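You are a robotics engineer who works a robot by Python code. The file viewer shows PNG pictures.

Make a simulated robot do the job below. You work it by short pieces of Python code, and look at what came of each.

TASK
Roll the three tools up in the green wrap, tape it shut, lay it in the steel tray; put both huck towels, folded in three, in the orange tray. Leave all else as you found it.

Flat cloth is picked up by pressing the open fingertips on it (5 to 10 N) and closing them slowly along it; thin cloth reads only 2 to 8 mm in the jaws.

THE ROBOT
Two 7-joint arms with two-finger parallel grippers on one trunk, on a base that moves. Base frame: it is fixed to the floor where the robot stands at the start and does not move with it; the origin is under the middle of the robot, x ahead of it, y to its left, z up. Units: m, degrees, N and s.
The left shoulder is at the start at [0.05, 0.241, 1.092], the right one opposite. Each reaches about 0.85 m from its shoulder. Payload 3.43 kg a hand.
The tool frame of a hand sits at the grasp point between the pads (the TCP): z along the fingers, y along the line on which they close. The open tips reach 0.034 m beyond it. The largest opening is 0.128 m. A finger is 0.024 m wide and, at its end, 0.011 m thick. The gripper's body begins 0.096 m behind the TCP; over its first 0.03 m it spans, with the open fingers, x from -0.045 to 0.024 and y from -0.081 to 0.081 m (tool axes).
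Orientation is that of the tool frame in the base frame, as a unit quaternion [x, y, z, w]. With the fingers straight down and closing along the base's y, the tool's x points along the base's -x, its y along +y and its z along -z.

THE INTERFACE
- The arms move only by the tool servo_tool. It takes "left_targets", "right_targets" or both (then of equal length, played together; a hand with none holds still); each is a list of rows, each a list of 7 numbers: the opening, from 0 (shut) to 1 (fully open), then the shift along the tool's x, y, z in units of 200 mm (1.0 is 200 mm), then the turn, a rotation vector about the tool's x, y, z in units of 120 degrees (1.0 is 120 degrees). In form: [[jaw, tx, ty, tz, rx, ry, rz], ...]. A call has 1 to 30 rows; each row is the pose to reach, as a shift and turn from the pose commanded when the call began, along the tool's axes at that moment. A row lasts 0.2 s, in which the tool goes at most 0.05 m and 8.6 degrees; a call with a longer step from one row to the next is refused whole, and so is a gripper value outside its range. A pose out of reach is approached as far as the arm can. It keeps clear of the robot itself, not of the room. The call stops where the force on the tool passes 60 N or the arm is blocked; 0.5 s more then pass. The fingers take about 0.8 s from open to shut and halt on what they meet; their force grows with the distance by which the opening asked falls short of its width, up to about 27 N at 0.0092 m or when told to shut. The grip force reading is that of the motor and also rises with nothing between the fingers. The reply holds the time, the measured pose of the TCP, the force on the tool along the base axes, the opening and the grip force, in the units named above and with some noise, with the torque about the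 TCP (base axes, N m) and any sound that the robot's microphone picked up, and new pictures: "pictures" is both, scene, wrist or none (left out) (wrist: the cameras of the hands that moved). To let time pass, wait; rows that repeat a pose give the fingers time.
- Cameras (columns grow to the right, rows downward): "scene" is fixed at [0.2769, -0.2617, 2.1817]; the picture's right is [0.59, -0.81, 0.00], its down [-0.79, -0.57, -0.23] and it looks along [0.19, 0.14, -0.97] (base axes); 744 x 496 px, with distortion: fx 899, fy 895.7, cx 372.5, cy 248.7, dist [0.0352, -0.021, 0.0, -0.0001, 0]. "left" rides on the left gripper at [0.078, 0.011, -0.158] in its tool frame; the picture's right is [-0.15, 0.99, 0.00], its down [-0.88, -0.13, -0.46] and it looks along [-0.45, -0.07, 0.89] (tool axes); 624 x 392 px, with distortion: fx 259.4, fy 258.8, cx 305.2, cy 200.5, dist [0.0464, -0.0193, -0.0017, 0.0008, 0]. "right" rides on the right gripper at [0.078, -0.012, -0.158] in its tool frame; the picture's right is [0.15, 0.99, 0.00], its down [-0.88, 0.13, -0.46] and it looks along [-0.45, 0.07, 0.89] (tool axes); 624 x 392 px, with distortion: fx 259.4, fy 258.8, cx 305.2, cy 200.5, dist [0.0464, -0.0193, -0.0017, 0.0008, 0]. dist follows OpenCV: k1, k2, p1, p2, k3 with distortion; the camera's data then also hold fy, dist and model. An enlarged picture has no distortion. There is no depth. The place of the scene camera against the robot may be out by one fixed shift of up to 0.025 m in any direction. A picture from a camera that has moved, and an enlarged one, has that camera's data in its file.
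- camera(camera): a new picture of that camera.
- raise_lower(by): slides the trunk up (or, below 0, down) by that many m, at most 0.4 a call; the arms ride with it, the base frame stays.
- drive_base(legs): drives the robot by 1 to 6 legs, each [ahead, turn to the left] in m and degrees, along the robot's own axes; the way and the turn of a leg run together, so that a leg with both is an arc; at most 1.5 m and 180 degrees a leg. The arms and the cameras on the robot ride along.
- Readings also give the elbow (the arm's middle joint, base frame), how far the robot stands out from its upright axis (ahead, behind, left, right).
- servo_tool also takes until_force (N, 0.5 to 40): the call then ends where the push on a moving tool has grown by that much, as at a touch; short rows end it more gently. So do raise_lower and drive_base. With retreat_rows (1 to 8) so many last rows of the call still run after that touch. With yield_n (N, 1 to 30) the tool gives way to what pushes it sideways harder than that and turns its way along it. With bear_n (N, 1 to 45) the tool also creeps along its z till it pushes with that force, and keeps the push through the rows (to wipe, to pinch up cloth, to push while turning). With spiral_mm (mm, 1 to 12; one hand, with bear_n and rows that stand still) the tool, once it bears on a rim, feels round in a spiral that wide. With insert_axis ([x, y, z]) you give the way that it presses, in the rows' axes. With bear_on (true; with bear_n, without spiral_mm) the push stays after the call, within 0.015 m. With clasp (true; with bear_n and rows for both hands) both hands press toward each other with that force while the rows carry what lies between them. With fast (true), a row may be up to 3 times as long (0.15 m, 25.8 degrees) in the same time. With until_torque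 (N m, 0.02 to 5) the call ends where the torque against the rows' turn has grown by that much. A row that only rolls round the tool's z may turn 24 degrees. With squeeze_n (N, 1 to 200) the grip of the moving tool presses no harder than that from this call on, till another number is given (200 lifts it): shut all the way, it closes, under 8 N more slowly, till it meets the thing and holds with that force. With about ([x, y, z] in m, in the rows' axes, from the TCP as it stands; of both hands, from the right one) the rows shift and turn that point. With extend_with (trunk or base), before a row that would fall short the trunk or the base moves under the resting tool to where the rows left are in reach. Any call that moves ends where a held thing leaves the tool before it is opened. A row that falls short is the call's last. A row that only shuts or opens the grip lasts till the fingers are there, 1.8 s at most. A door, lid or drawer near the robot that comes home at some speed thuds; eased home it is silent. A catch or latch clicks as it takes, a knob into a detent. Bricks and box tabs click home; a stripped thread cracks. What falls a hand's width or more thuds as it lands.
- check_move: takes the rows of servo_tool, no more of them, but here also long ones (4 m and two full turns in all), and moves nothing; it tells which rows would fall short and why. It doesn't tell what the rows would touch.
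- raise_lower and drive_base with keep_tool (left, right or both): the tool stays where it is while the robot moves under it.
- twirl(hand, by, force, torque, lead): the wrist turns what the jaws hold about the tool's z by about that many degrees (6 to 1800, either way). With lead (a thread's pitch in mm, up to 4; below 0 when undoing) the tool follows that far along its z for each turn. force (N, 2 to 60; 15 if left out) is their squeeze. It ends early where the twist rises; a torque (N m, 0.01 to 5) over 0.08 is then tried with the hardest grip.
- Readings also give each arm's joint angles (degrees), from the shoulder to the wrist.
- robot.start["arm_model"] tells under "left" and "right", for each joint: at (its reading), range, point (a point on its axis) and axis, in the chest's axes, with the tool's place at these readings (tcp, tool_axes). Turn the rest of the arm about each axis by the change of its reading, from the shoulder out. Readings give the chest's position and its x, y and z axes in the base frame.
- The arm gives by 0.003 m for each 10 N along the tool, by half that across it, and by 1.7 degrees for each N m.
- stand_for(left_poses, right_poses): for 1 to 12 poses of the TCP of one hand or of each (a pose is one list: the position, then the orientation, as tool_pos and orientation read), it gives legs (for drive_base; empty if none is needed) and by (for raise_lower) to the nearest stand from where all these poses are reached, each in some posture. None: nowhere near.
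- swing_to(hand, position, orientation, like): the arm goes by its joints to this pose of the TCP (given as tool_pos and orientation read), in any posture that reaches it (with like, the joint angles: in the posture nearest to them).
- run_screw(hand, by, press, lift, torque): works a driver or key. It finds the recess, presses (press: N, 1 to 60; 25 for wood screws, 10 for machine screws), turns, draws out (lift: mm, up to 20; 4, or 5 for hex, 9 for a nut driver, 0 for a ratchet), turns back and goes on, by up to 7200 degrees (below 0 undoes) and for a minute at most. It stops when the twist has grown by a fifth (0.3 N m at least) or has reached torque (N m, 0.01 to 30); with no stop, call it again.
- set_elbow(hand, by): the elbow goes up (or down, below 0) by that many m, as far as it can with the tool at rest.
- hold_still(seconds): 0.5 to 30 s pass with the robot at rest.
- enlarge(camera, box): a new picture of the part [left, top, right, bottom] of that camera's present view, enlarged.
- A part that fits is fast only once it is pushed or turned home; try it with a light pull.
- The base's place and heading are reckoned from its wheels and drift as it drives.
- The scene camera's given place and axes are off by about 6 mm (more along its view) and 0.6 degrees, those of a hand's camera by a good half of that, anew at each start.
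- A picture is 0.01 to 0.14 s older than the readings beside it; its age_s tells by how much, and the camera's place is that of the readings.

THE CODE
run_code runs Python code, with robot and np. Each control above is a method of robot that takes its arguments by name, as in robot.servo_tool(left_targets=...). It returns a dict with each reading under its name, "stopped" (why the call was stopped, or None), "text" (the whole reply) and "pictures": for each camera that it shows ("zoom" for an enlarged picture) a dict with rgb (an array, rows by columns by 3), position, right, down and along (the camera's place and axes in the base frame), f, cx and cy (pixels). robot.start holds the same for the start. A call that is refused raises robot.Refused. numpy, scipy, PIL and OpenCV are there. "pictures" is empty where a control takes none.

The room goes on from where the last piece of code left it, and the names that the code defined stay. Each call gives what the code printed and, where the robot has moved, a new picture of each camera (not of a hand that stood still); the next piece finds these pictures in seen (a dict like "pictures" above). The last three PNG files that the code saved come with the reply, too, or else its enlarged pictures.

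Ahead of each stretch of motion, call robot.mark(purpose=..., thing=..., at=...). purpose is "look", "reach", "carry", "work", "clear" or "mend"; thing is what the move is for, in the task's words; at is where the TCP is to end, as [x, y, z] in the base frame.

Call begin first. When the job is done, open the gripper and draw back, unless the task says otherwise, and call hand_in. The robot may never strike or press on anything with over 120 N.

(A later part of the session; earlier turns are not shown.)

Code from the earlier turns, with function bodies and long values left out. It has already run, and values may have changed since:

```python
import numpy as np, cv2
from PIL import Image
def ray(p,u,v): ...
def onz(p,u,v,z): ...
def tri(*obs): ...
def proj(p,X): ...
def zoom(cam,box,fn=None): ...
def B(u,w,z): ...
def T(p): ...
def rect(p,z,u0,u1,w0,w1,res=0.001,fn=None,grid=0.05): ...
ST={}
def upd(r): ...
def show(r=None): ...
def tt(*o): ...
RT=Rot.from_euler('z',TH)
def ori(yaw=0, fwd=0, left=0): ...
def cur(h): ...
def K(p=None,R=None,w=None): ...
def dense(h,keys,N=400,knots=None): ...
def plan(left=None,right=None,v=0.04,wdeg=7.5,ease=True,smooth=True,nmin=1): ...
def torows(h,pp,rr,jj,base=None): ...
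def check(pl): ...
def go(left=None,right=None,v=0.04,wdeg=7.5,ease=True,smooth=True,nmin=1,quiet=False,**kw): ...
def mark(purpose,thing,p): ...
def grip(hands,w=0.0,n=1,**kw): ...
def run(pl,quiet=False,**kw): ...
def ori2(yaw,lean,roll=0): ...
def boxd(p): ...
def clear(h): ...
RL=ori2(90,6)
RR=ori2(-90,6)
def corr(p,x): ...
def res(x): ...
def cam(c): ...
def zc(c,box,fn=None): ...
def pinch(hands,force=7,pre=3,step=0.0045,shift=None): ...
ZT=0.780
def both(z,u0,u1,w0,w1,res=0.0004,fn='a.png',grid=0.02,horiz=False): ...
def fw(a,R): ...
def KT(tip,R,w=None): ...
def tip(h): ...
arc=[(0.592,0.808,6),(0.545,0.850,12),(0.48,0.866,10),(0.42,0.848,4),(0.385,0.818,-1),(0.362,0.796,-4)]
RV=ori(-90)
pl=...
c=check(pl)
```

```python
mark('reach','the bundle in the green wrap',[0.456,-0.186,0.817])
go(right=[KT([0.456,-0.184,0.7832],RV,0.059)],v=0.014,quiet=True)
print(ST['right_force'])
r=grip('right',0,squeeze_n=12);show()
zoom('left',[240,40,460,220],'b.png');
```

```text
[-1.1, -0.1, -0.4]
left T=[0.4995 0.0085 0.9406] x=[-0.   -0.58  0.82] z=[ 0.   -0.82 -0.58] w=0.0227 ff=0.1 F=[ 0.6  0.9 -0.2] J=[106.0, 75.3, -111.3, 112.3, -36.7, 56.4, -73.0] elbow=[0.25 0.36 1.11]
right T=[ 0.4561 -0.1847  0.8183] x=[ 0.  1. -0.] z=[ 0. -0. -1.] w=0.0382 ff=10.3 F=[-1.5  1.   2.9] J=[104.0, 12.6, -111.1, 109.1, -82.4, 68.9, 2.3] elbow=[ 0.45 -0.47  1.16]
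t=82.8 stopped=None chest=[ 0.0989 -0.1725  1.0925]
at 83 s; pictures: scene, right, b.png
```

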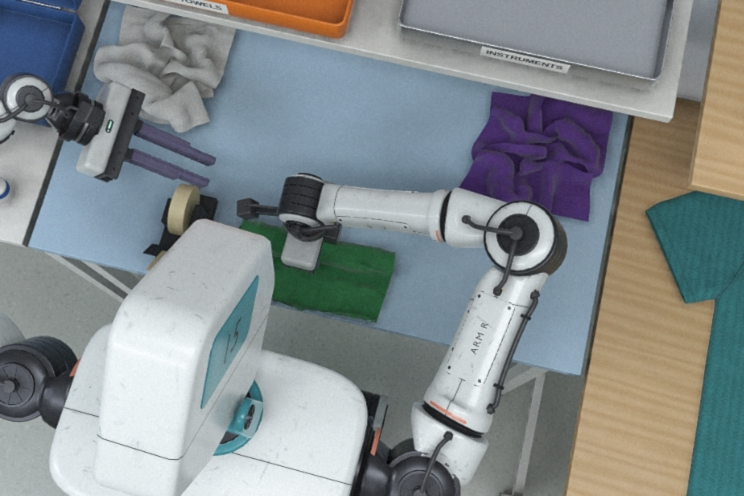

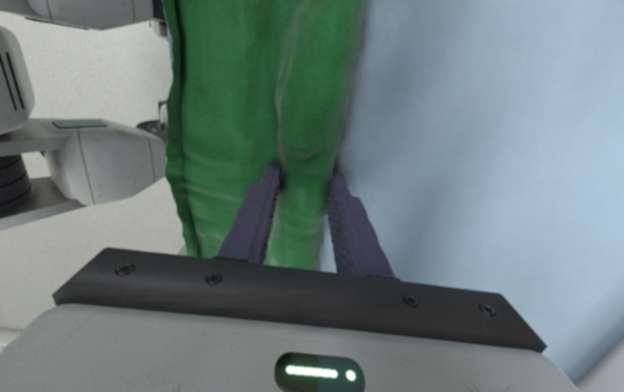

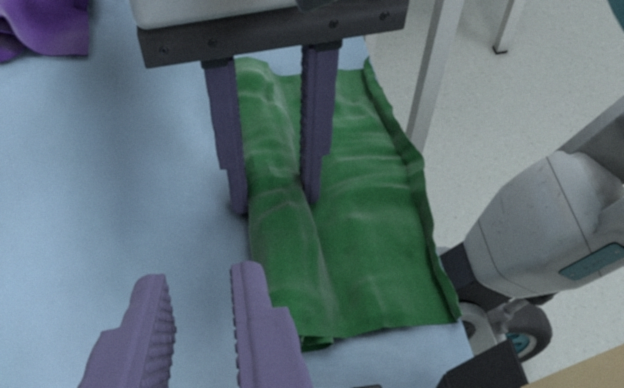

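```python
pl=plan(right=[KT([0.458,-0.184,0.81],RV),KT([0.485,-0.184,0.86],fw(4,RV)),KT([0.555,-0.184,0.885],fw(10,RV))],v=0.025,wdeg=5)
mark('work','the bundle in the green wrap',pl['right'][0][-1])
r=run(pl);clear('right')
zoom('left',[140,0,400,200],'b.png');zc('scene',[230,130,430,300],'a.png');
```

```text
>> ['stopped in row 4 (right hand): the held thing left the tool; the commanded pose is now the measured one']
left T=[0.4996 0.0087 0.9404] x=[-0.   -0.58  0.82] z=[ 0.   -0.82 -0.58] w=0.0227 ff=0.0 F=[-0.5  1.4 -0.9] J=[106.1, 75.4, -111.2, 112.3, -36.7, 56.6, -72.9] elbow=[0.25 0.36 1.11]
right T=[ 0.4743 -0.1833  0.8826] x=[-0.  1. -0.] z=[ 0.05 -0.   -1.  ] w=0.0169 ff=0.2 F=[-1.7  1.   0.7] J=[111.0, 13.8, -106.2, 107.8, -76.3, 74.2, -1.0] elbow=[ 0.43 -0.47  1.2 ]
t=84.6 stopped=stopped in row 4 (right hand): the held thing left the tool; the commanded pose is now the measured one chest=[ 0.0991 -0.1724  1.0912]
right wrist [ 0.4622 -0.1823  1.1183] forearm axis to shelf 0.170 camera to shelf 0.186
at 85 s; pictures: scene, right, b.png, a.png
```

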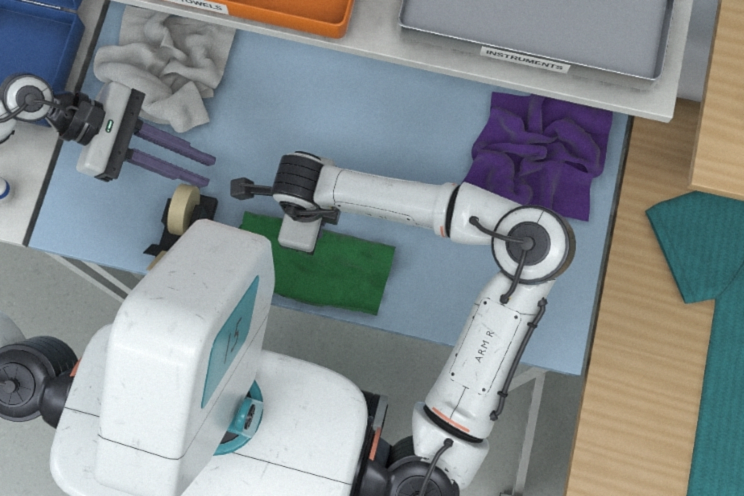

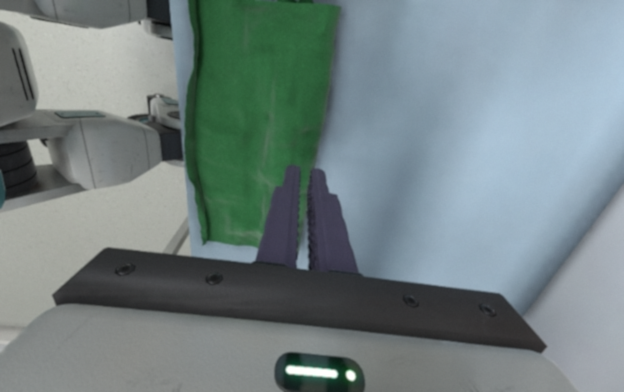

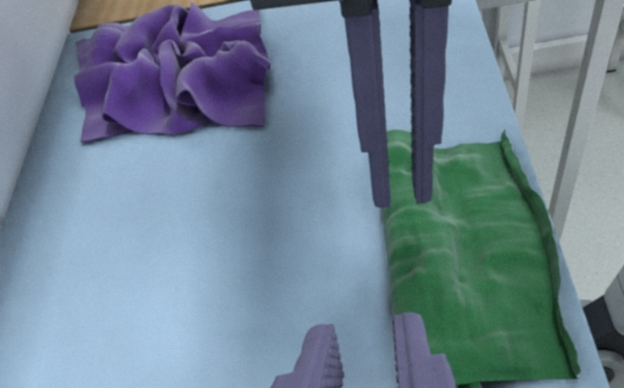

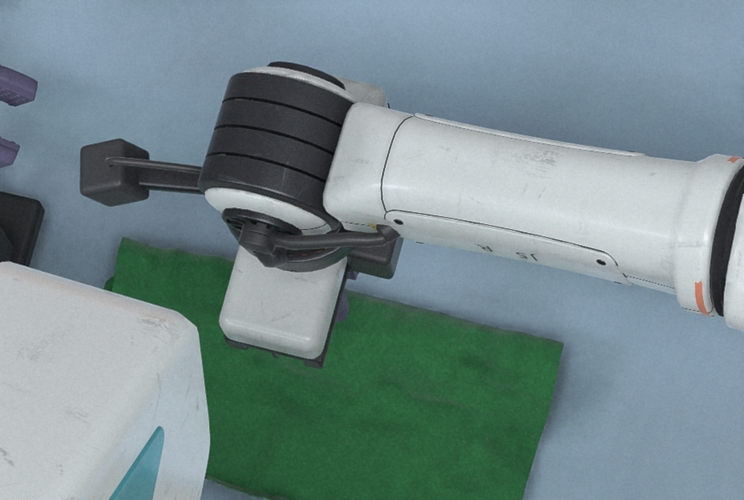

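```python
rect(cam('right'),ZT+0.008,0.34,0.54,-0.34,-0.03,0.0004,'a.png',0.02)
rect(zc('scene',[230,180,410,330]),ZT+0.008,0.34,0.54,-0.34,-0.03,0.0004,'b.png',0.02)
zoom('left',[290,130,450,230],'c.png');
```

```text
at 85 s; pictures: a.png, b.png, c.png
```

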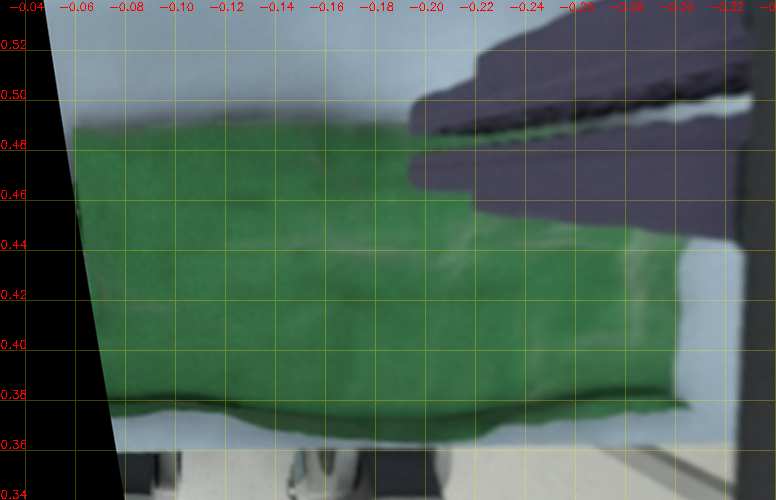

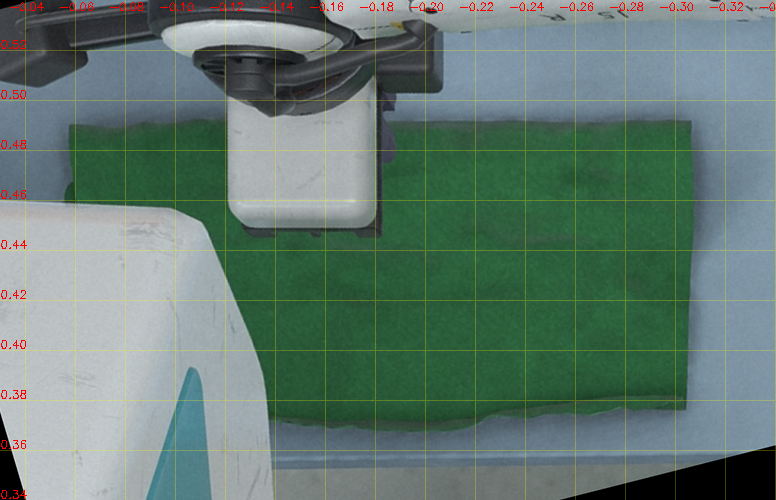

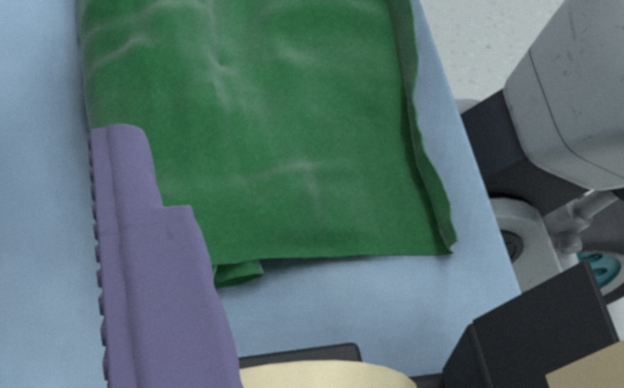

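```python
mark('mend','the bundle in the green wrap',[0.467,-0.292,0.816])
RL=ori2(90,6);RR=ori2(-90,6)
pl=plan(left=[KT([0.48,-0.06,0.89],ori2(90,28),0.05),KT([0.467,-0.077,0.83],RL,0.06),KT([0.467,-0.077,0.803],RL)],
        right=[KT([0.469,-0.275,0.84],RR,0.055),KT([0.467,-0.289,0.82],RR,0.06),KT([0.467,-0.289,0.803],RR)],v=0.035)
c=check(pl)
if 'every row' in c['text']:
    r=run(pl)
    both(ZT+0.006,0.36,0.53,-0.36,-0.02)
```

```text
rows 9 check: every row is in reach
left T=[ 0.4671 -0.0734  0.8363] x=[ 0.   -0.99  0.1 ] z=[-0.   -0.1  -0.99] w=0.0587 ff=0.1 F=[-0.7 -0.5  1.3] J=[116.6, 31.2, -123.6, 120.4, -77.2, 57.1, -10.5] elbow=[0.4  0.21 1.2 ]
right T=[ 0.4666 -0.2927  0.8363] x=[0.   0.99 0.11] z=[-0.    0.11 -0.99] w=0.0598 ff=0.1 F=[-0.3  0.8  1.3] J=[106.6, 38.8, -112.6, 121.2, -83.5, 67.3, -11.8] elbow=[ 0.39 -0.6   1.16]
t=87.5 stopped=None chest=[ 0.0991 -0.1725  1.091 ]
at 87 s; pictures: scene, right, left, a.png
```

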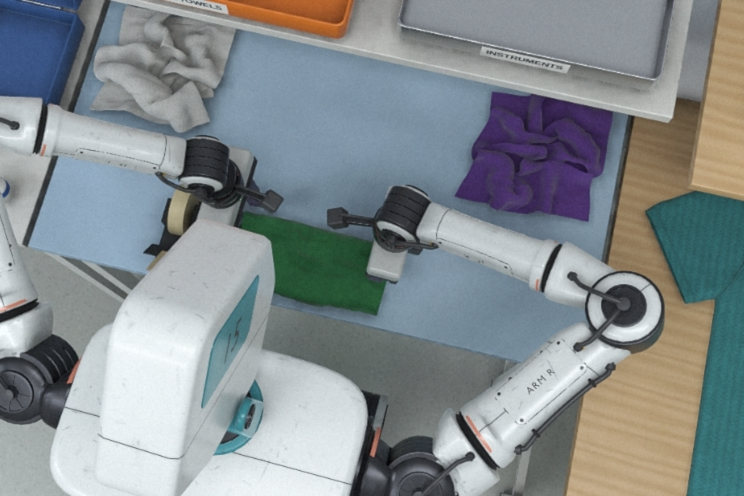

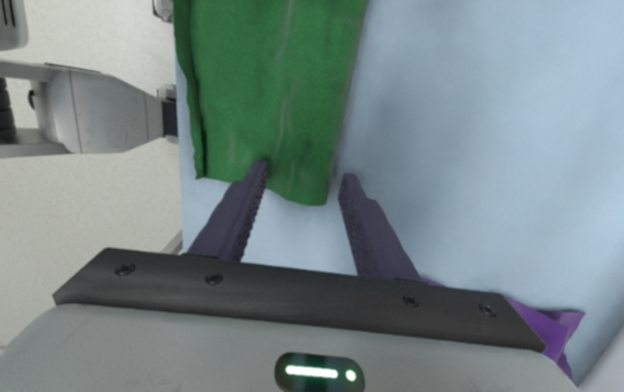

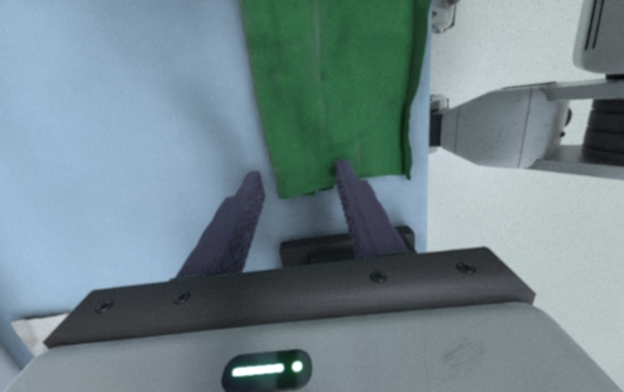

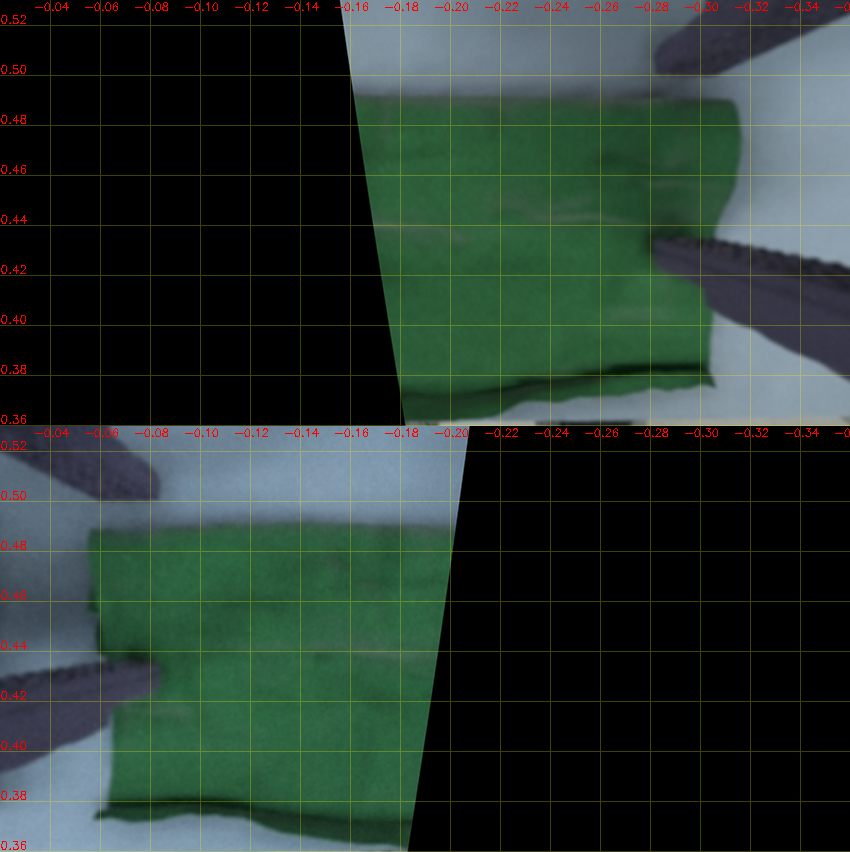

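```python
go(left=[KT([0.465,-0.079,0.784],RL,0.062)],right=[KT([0.466,-0.288,0.784],RR,0.062)],v=0.012,quiet=True)
r=pinch(['left','right'],force=4,pre=2,step=0.021)
zc('scene',[230,170,410,320],'a.png');
```

```text
left T=[ 0.4644 -0.0766  0.8161] x=[ 0.   -0.99  0.11] z=[ 0.   -0.11 -0.99] w=0.0050 ff=20.2 F=[-0.2 -0.6  3.3] J=[114.1, 30.0, -124.9, 120.5, -80.9, 55.0, -8.1] elbow=[0.41 0.21 1.19]
right T=[ 0.4657 -0.2907  0.8163] x=[-0.01  0.99  0.11] z=[-0.    0.11 -0.99] w=0.0061 ff=18.8 F=[-0.2  3.4  2.6] J=[103.9, 38.1, -113.6, 120.7, -86.4, 65.7, -11.3] elbow=[ 0.4  -0.59  1.14]
t=96.0 stopped=None chest=[ 0.099  -0.1724  1.0909]
at 96 s; pictures: scene, right, left, a.png
```

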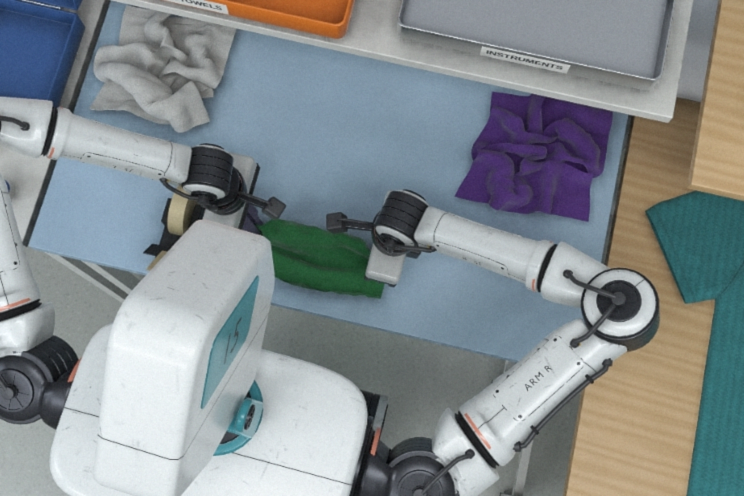

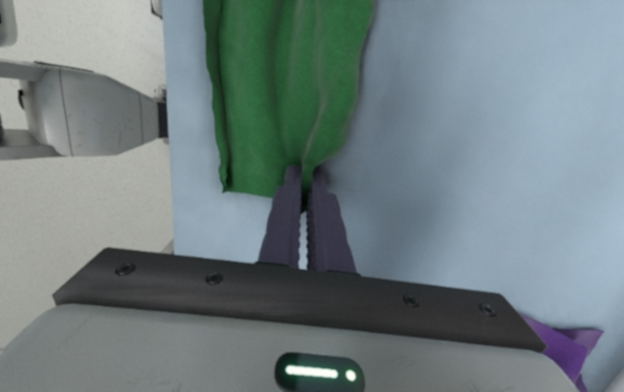

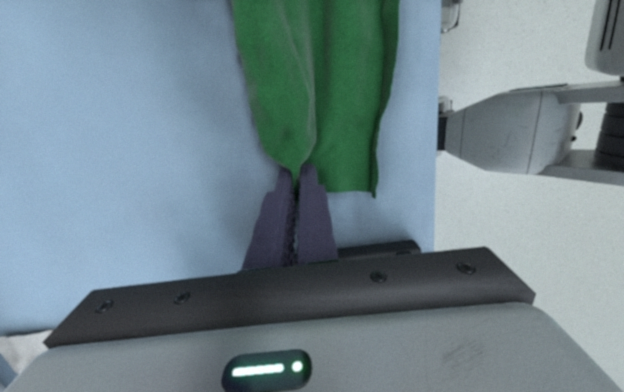

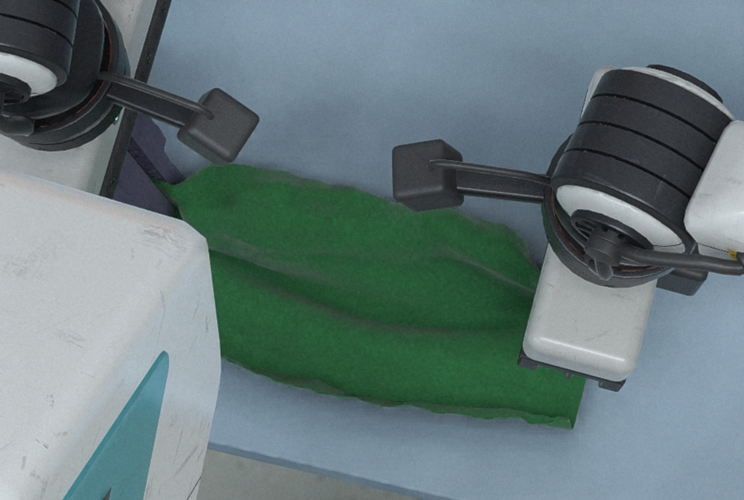

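```python
arc=[(0.467,0.805,0),(0.49,0.85,2),(0.545,0.875,6)]
pl=plan(left=[KT([u,-0.078,z],fw(a,RL)) for u,z,a in arc],right=[KT([u,-0.289,z],fw(a,RR)) for u,z,a in arc],v=0.018,wdeg=5)
mark('work','the bundle in the green wrap',pl['right'][0][-1])
r=run(pl);clear('right');clear('left')
zc('scene',[230,130,430,300],'a.png');zoom('right',[200,0,420,220],'b.png');zoom('left',[190,0,410,220],'c.png');
```

```text
left T=[ 0.5414 -0.0739  0.9081] x=[-0.01 -0.99  0.1 ] z=[ 0.1  -0.11 -0.99] w=0.0050 ff=20.6 F=[ 0.5 -1.2  0.4] J=[121.1, 31.1, -118.0, 108.9, -71.2, 64.8, -20.8] elbow=[0.39 0.21 1.22]
right T=[ 0.5419 -0.292   0.9076] x=[-0.01  1.    0.1 ] z=[ 0.11  0.1  -0.99] w=0.0058 ff=18.0 F=[-0.8  1.5 -1.3] J=[111.7, 36.4, -106.8, 109.2, -78.3, 73.8, -20.9] elbow=[ 0.39 -0.58  1.18]
t=98.3 stopped=None chest=[ 0.0992 -0.1725  1.0907]
right wrist [ 0.5168 -0.3147  1.1412] forearm axis to shelf 0.115 camera to shelf 0.120
left wrist [ 0.5168 -0.049   1.1415] forearm axis to shelf 0.115 camera to shelf 0.120
at 99 s; pictures: scene, right, left, a.png, b.png, c.png
```

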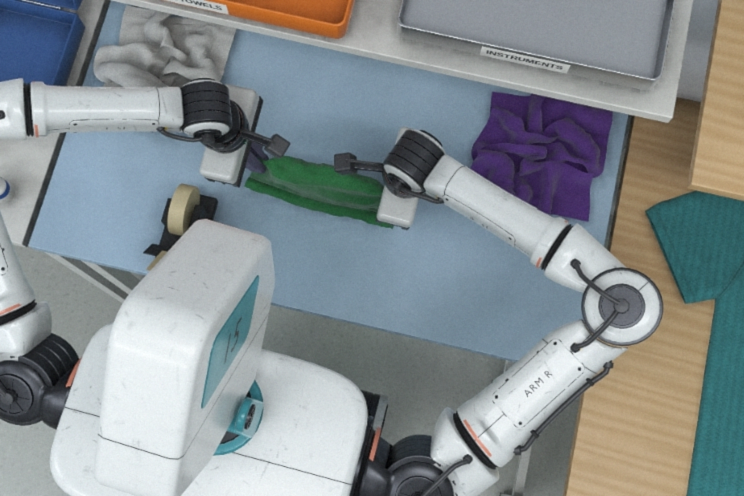

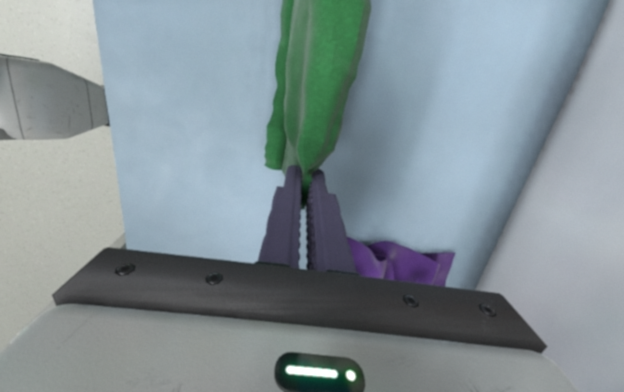

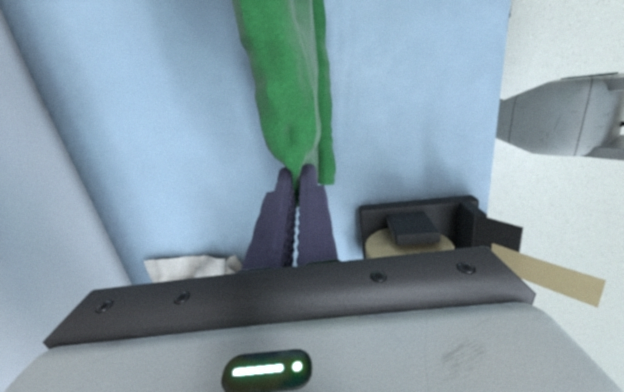

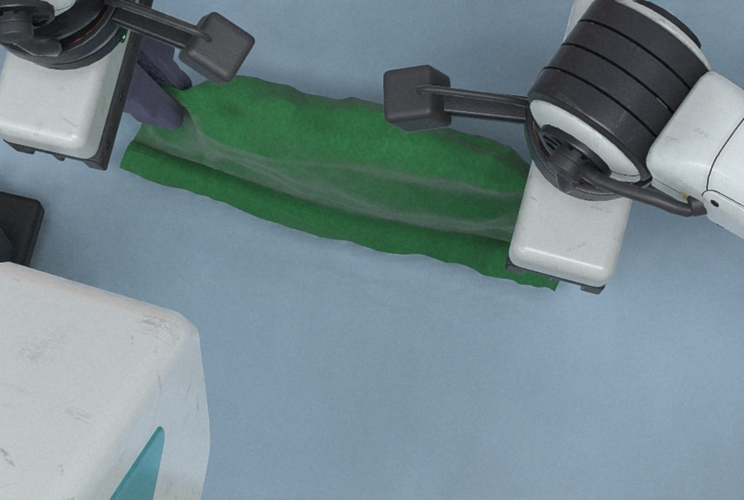

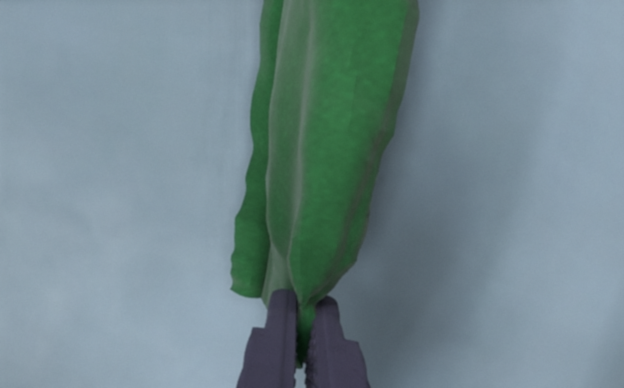

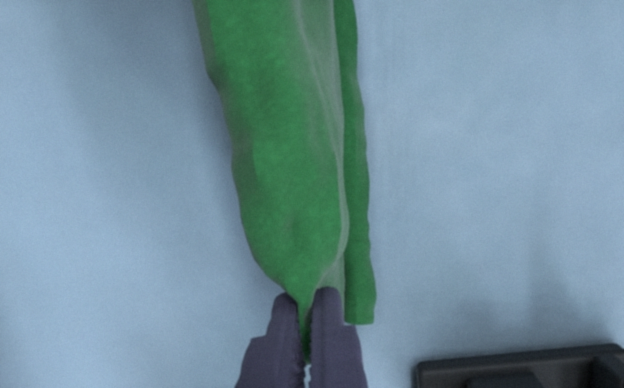

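```python
arc=[(0.538,0.855,5),(0.505,0.826,2),(0.465,0.806,0),(0.435,0.795,0),(0.425,0.7875,0)]
pl=plan(left=[KT([u,-0.078,z],fw(a,RL)) for u,z,a in arc],right=[KT([u,-0.289,z],fw(a,RR)) for u,z,a in arc],v=0.014,wdeg=5)
mark('work','the bundle in the green wrap',pl['right'][0][-1])
r=run(pl)
zc('scene',[230,180,410,320],'a.png');zoom('right',[230,0,470,220],'b.png');zoom('left',[140,0,380,220],'c.png');
```

```text
left T=[ 0.4252 -0.0747  0.8217] x=[-0.   -0.99  0.1 ] z=[-0.   -0.1  -0.99] w=0.0050 ff=20.5 F=[0.4 1.2 0.6] J=[116.4, 30.7, -125.2, 128.4, -83.5, 54.5, -0.7] elbow=[0.4  0.21 1.2 ]
right T=[ 0.4249 -0.2928  0.8208] x=[0.   0.99 0.11] z=[ 0.    0.11 -0.99] w=0.0058 ff=17.3 F=[0.7 2.7 0.1] J=[104.6, 40.5, -113.4, 129.8, -89.9, 65.9, -3.4] elbow=[ 0.39 -0.6   1.15]
t=101.8 stopped=None chest=[ 0.0991 -0.1726  1.0916]
at 102 s; pictures: scene, right, left, a.png, b.png, c.png
```

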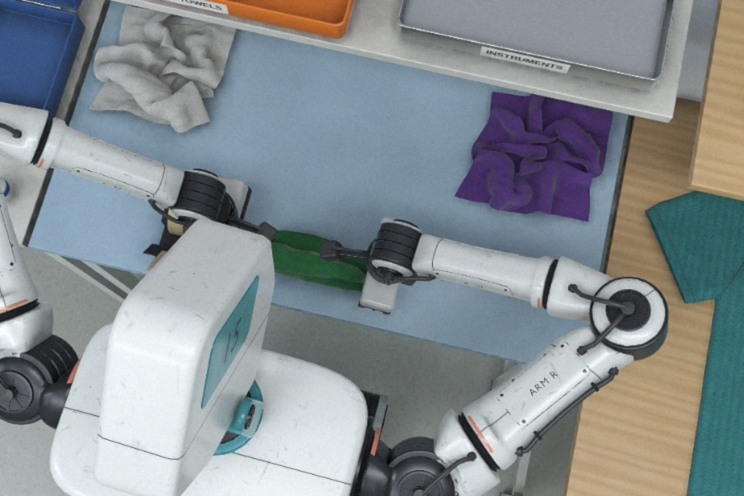

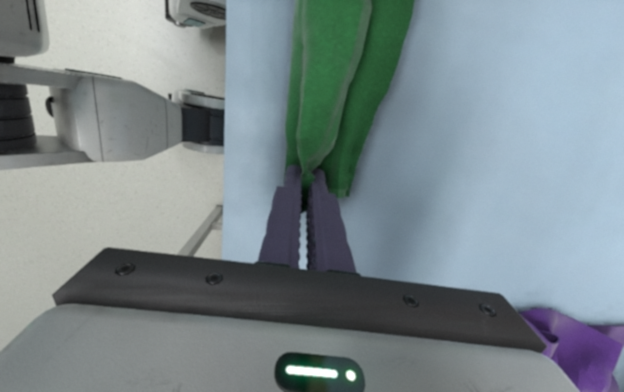

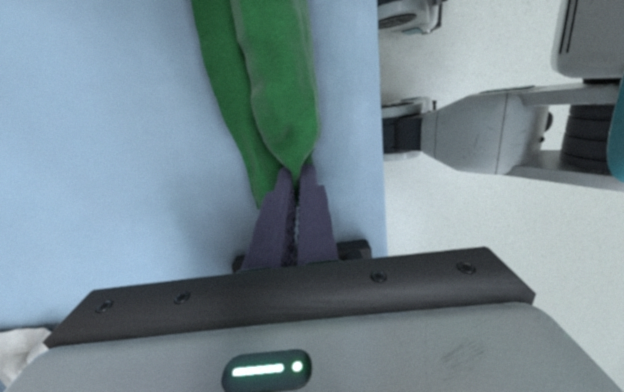

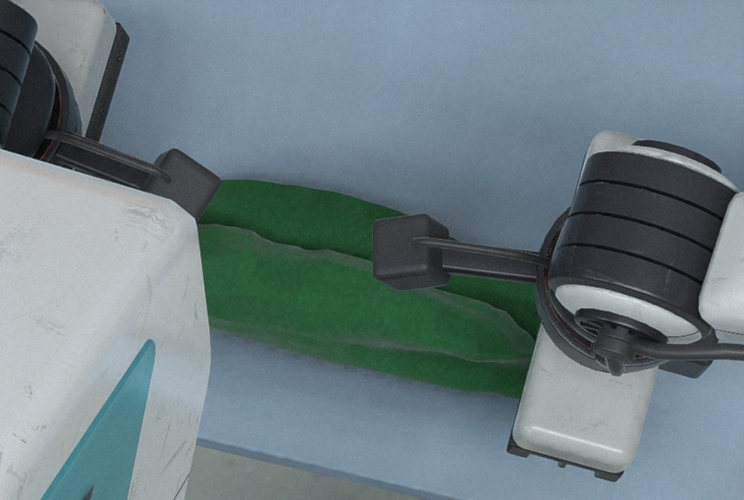

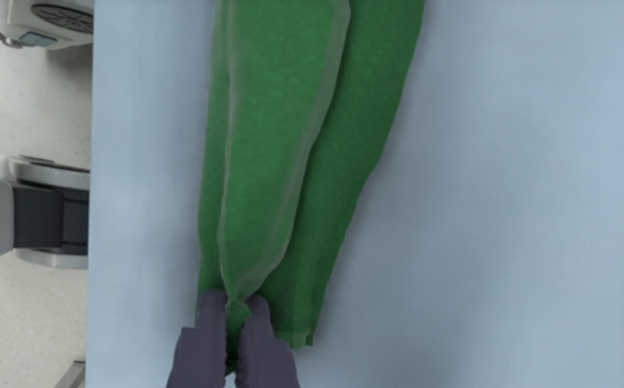

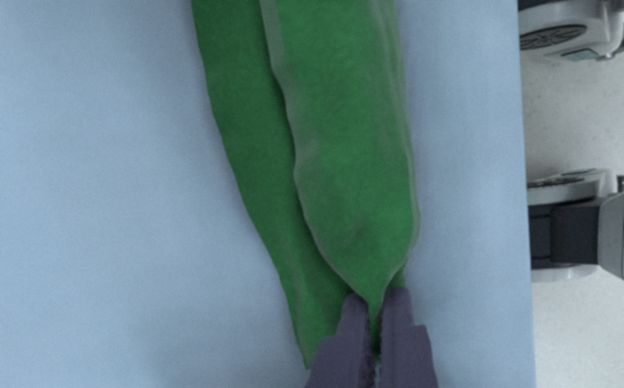

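```python
both(ZT+0.006,0.36,0.52,-0.36,-0.02)
rect(zc('scene',[230,180,410,320]),ZT+0.01,0.36,0.52,-0.36,-0.02,0.0004,'b.png',0.02)
zoom('right',[280,140,390,210],'c.png');
```

```text
at 102 s; pictures: a.png, b.png, c.png
```

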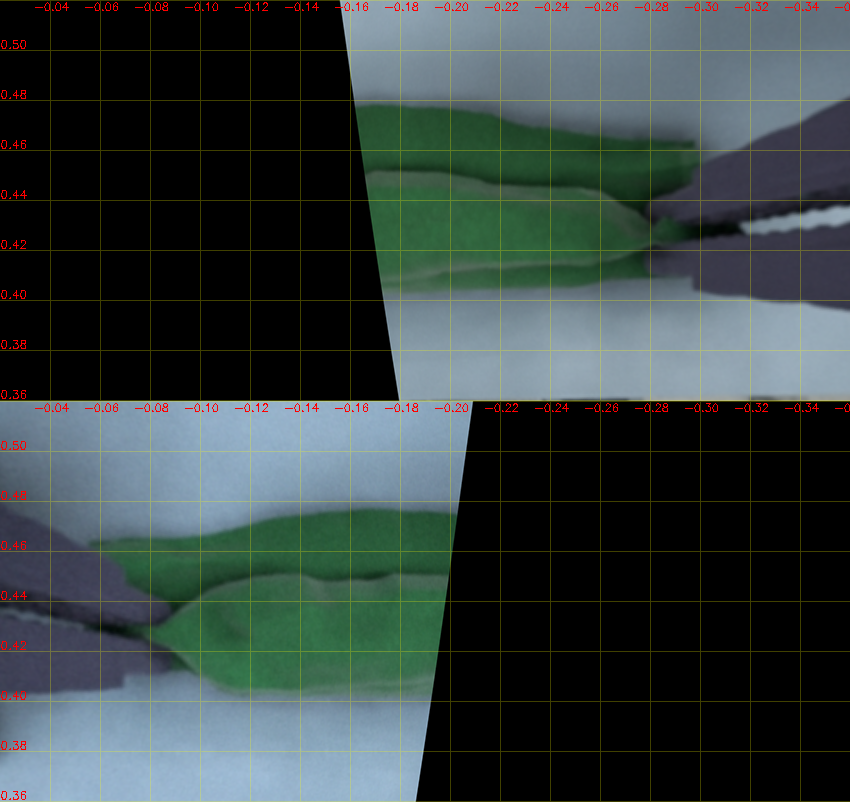

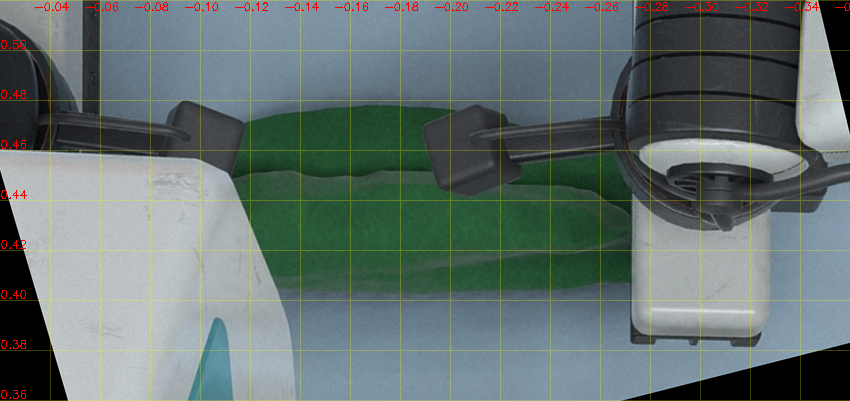

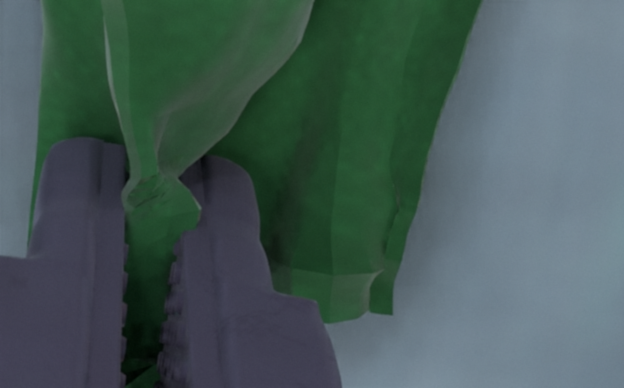

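```python
mark('clear','the bundle in the green wrap',[0.46,-0.27,0.87])
grip(['left','right'],0.022)
pl=plan(left=[KT([0.425,-0.078,0.83],RL,0.024),KT([0.42,-0.072,0.88],RL,0.024)],
        right=[KT([0.425,-0.289,0.83],ori2(-90,10),0.024),KT([0.472,-0.262,0.842],ori2(-90,38),0.024)],v=0.03)
r=run(pl)
zoom('right',[190,20,430,230],'b.png');zc('scene',[230,180,410,320],'a.png');
```

```text
left T=[ 0.4198 -0.068   0.9141] x=[ 0.   -0.99  0.11] z=[ 0.   -0.11 -0.99] w=0.0252 ff=0.0 F=[-0.9  0.6  0.9] J=[127.3, 36.8, -116.4, 129.6, -67.0, 64.6, -7.9] elbow=[0.36 0.24 1.24]
right T=[ 0.4724 -0.2831  0.8686] x=[0.   0.79 0.61] z=[-0.    0.61 -0.79] w=0.0248 ff=0.1 F=[-1.6  1.   0.7] J=[96.1, 60.8, -104.3, 122.5, -69.1, 49.4, -39.1] elbow=[ 0.31 -0.68  1.1 ]
t=104.3 stopped=None chest=[ 0.0991 -0.1725  1.0909]
at 104 s; pictures: scene, right, left, b.png, a.png
```

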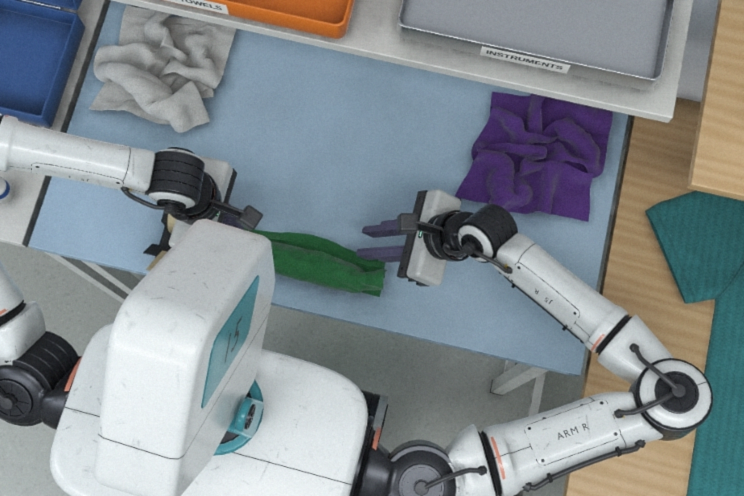

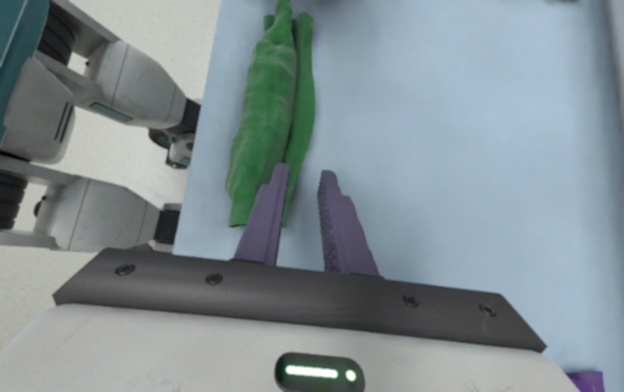

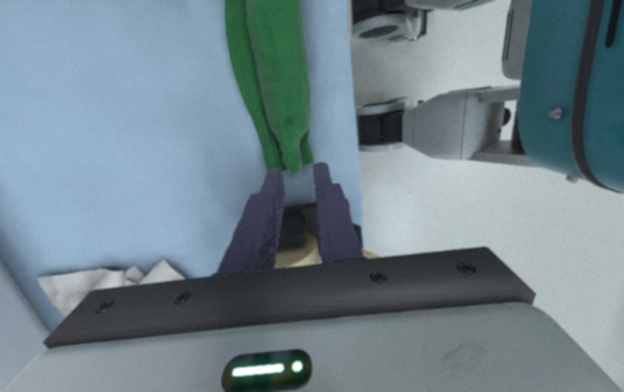

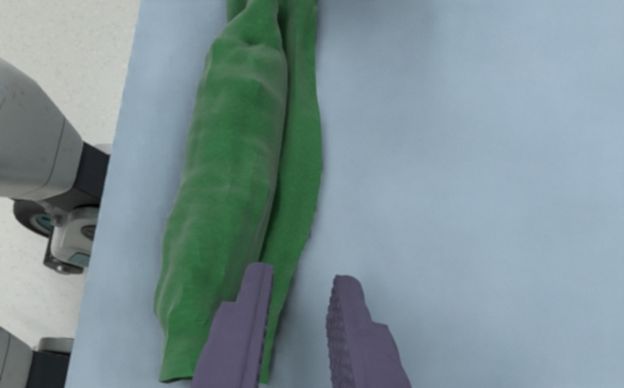

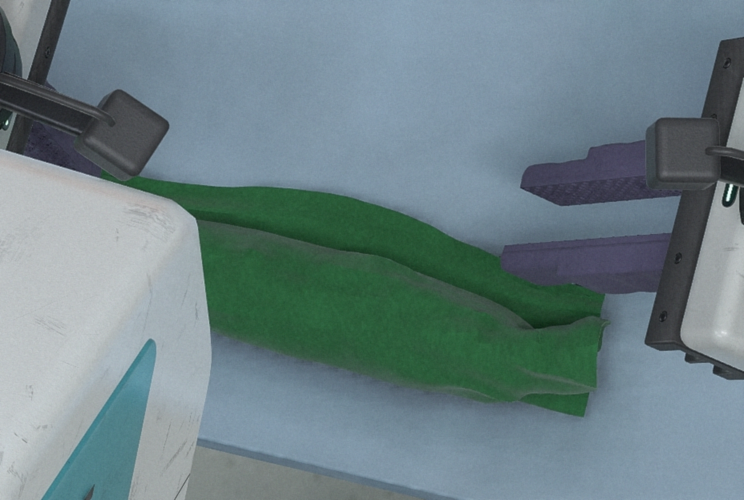

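```python
zoom('right',[220,0,360,130],'a.png');zoom('left',[200,60,360,190],'b.png');
both(ZT+0.008,0.37,0.51,-0.34,-0.03,0.0003,'c.png')
```

```text
at 104 s; pictures: a.png, b.png, c.png
```

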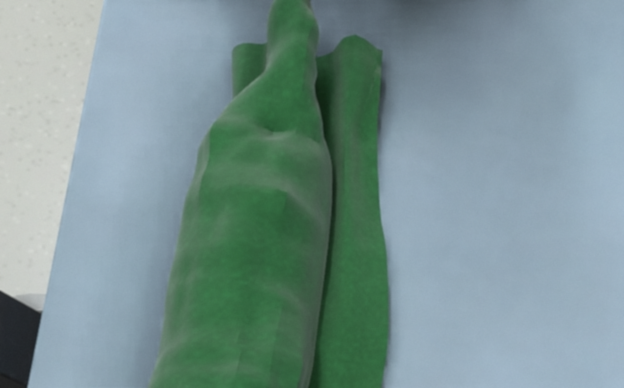

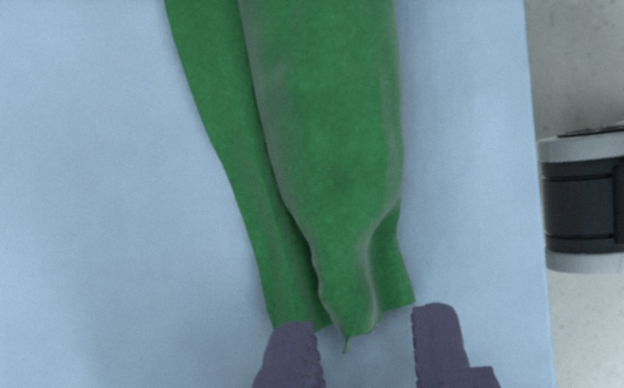

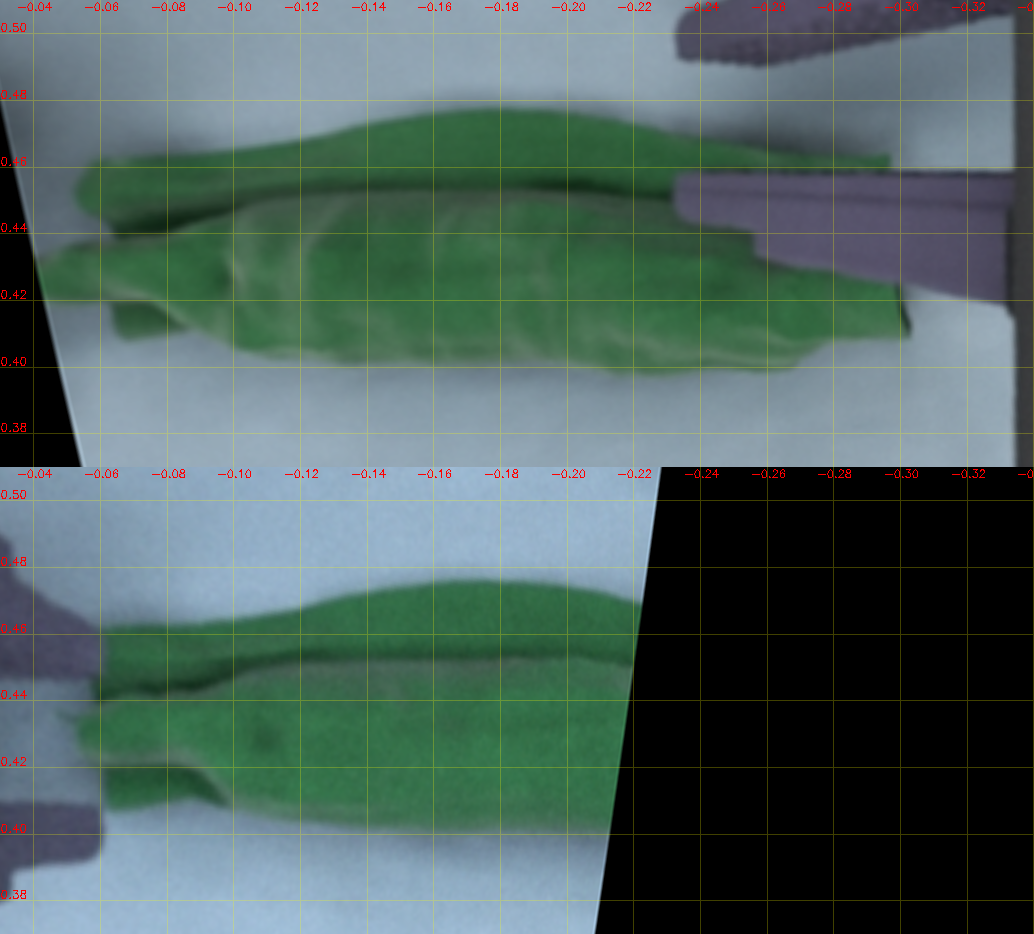

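```python
def pose(tip,R):
    p=np.array(tip,float)-R.apply([0,0,0.034]);return [float(x) for x in B(*p)]+[float(x) for x in (RT*R).as_quat()]
RTape=fw(38,ori(90))
print(robot.stand_for(left_poses=[pose([0.351,0.021,0.890],RTape),pose([0.335,0.021,0.91],RTape),pose([0.41,-0.185,0.81],fw(62,ori(90))),pose([0.43,-0.185,0.79],ori2(90,35))],right_poses=[pose([0.468,-0.225,0.782],ori2(-90,10))])['text'])
mark('reach','the tape',[0.42,-0.068,0.914])
r=upd(robot.drive_base(legs=[[-0.19,0]],keep_tool='both'));print(r['stopped'],ST['robot x, y, heading']);show()
```

```text
legs: [[0.0, 26.6], [-0.1677, 0.0], [0.0, -11.6]]
by: 0.0
None [-0.0139, -0.1906, 21.5]
left T=[ 0.4264 -0.0692  0.9135] x=[-0.   -0.99  0.11] z=[ 0.   -0.11 -0.99] w=0.0252 ff=0.0 F=[-0.4 -0.1  0.9] J=[113.7, 25.3, -114.8, 85.3, -63.3, 73.6, -37.5] elbow=[0.24 0.18 1.2 ]
right T=[ 0.4785 -0.2835  0.8683] x=[0.   0.79 0.61] z=[-0.    0.61 -0.79] w=0.0248 ff=0.2 F=[-1.8  0.2  0.4] J=[89.5, 36.3, -96.1, 71.9, -54.7, 64.4, -64.5] elbow=[ 0.22 -0.58  1.09]
t=108.8 stopped=None chest=[-0.0842 -0.1715  1.0922]
at 109 s; pictures: scene, right, left
```

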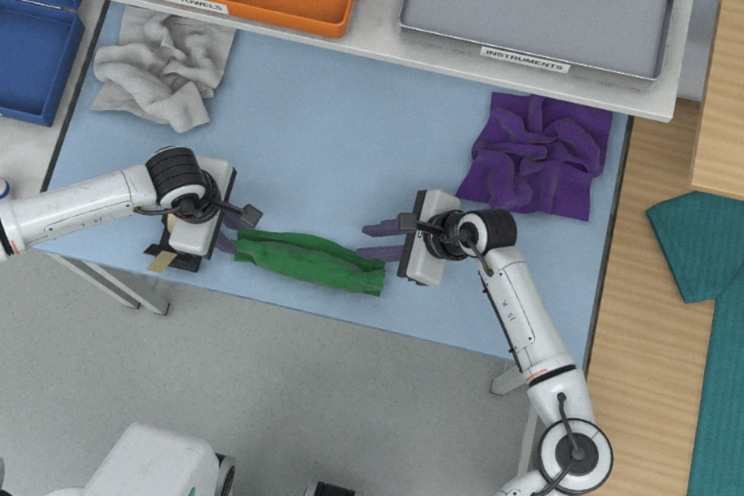

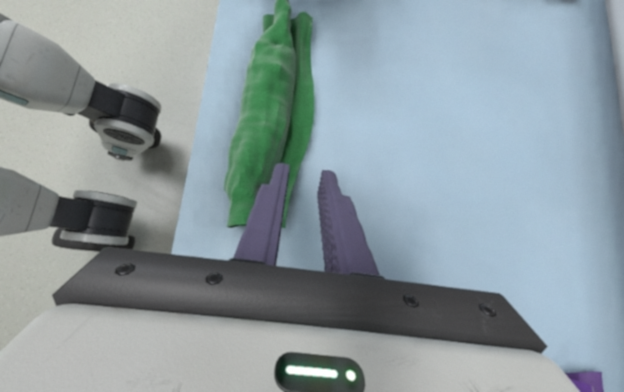

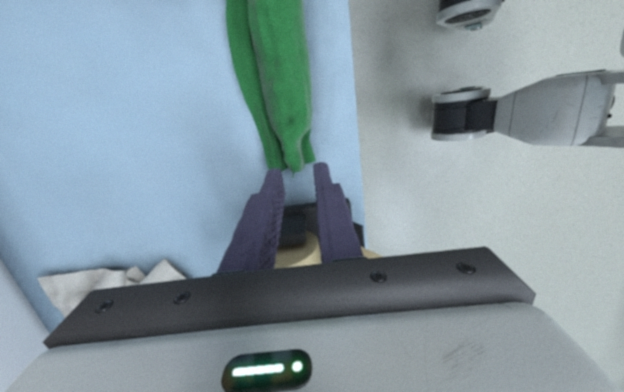

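```python
old=np.array(Image.open('c.png'))
both(ZT+0.008,0.37,0.51,-0.34,-0.03,0.0003,'c2.png')
new=np.array(Image.open('c2.png'));H=old.shape[0]//2
def gm(a): a=a.astype(np.float32);return cv2.GaussianBlur(np.clip((a[...,1]-a[...,2])/30,0,1),(0,0),2)
for nm,sl,cs in(('right',slice(20,H),slice(40,640)),('left',slice(H+20,2*H),slice(130,560))):
    print(nm,np.array(cv2.phaseCorrelate(gm(old[sl,cs]),gm(new[sl,cs]),cv2.createHanningWindow(gm(old[sl,cs]).shape[::-1],cv2.CV_32F))[0])*0.0003)
```

```text
right [-0.     -0.0052]
left [ 0.0001 -0.0044]
at 109 s; pictures: c2.png
```

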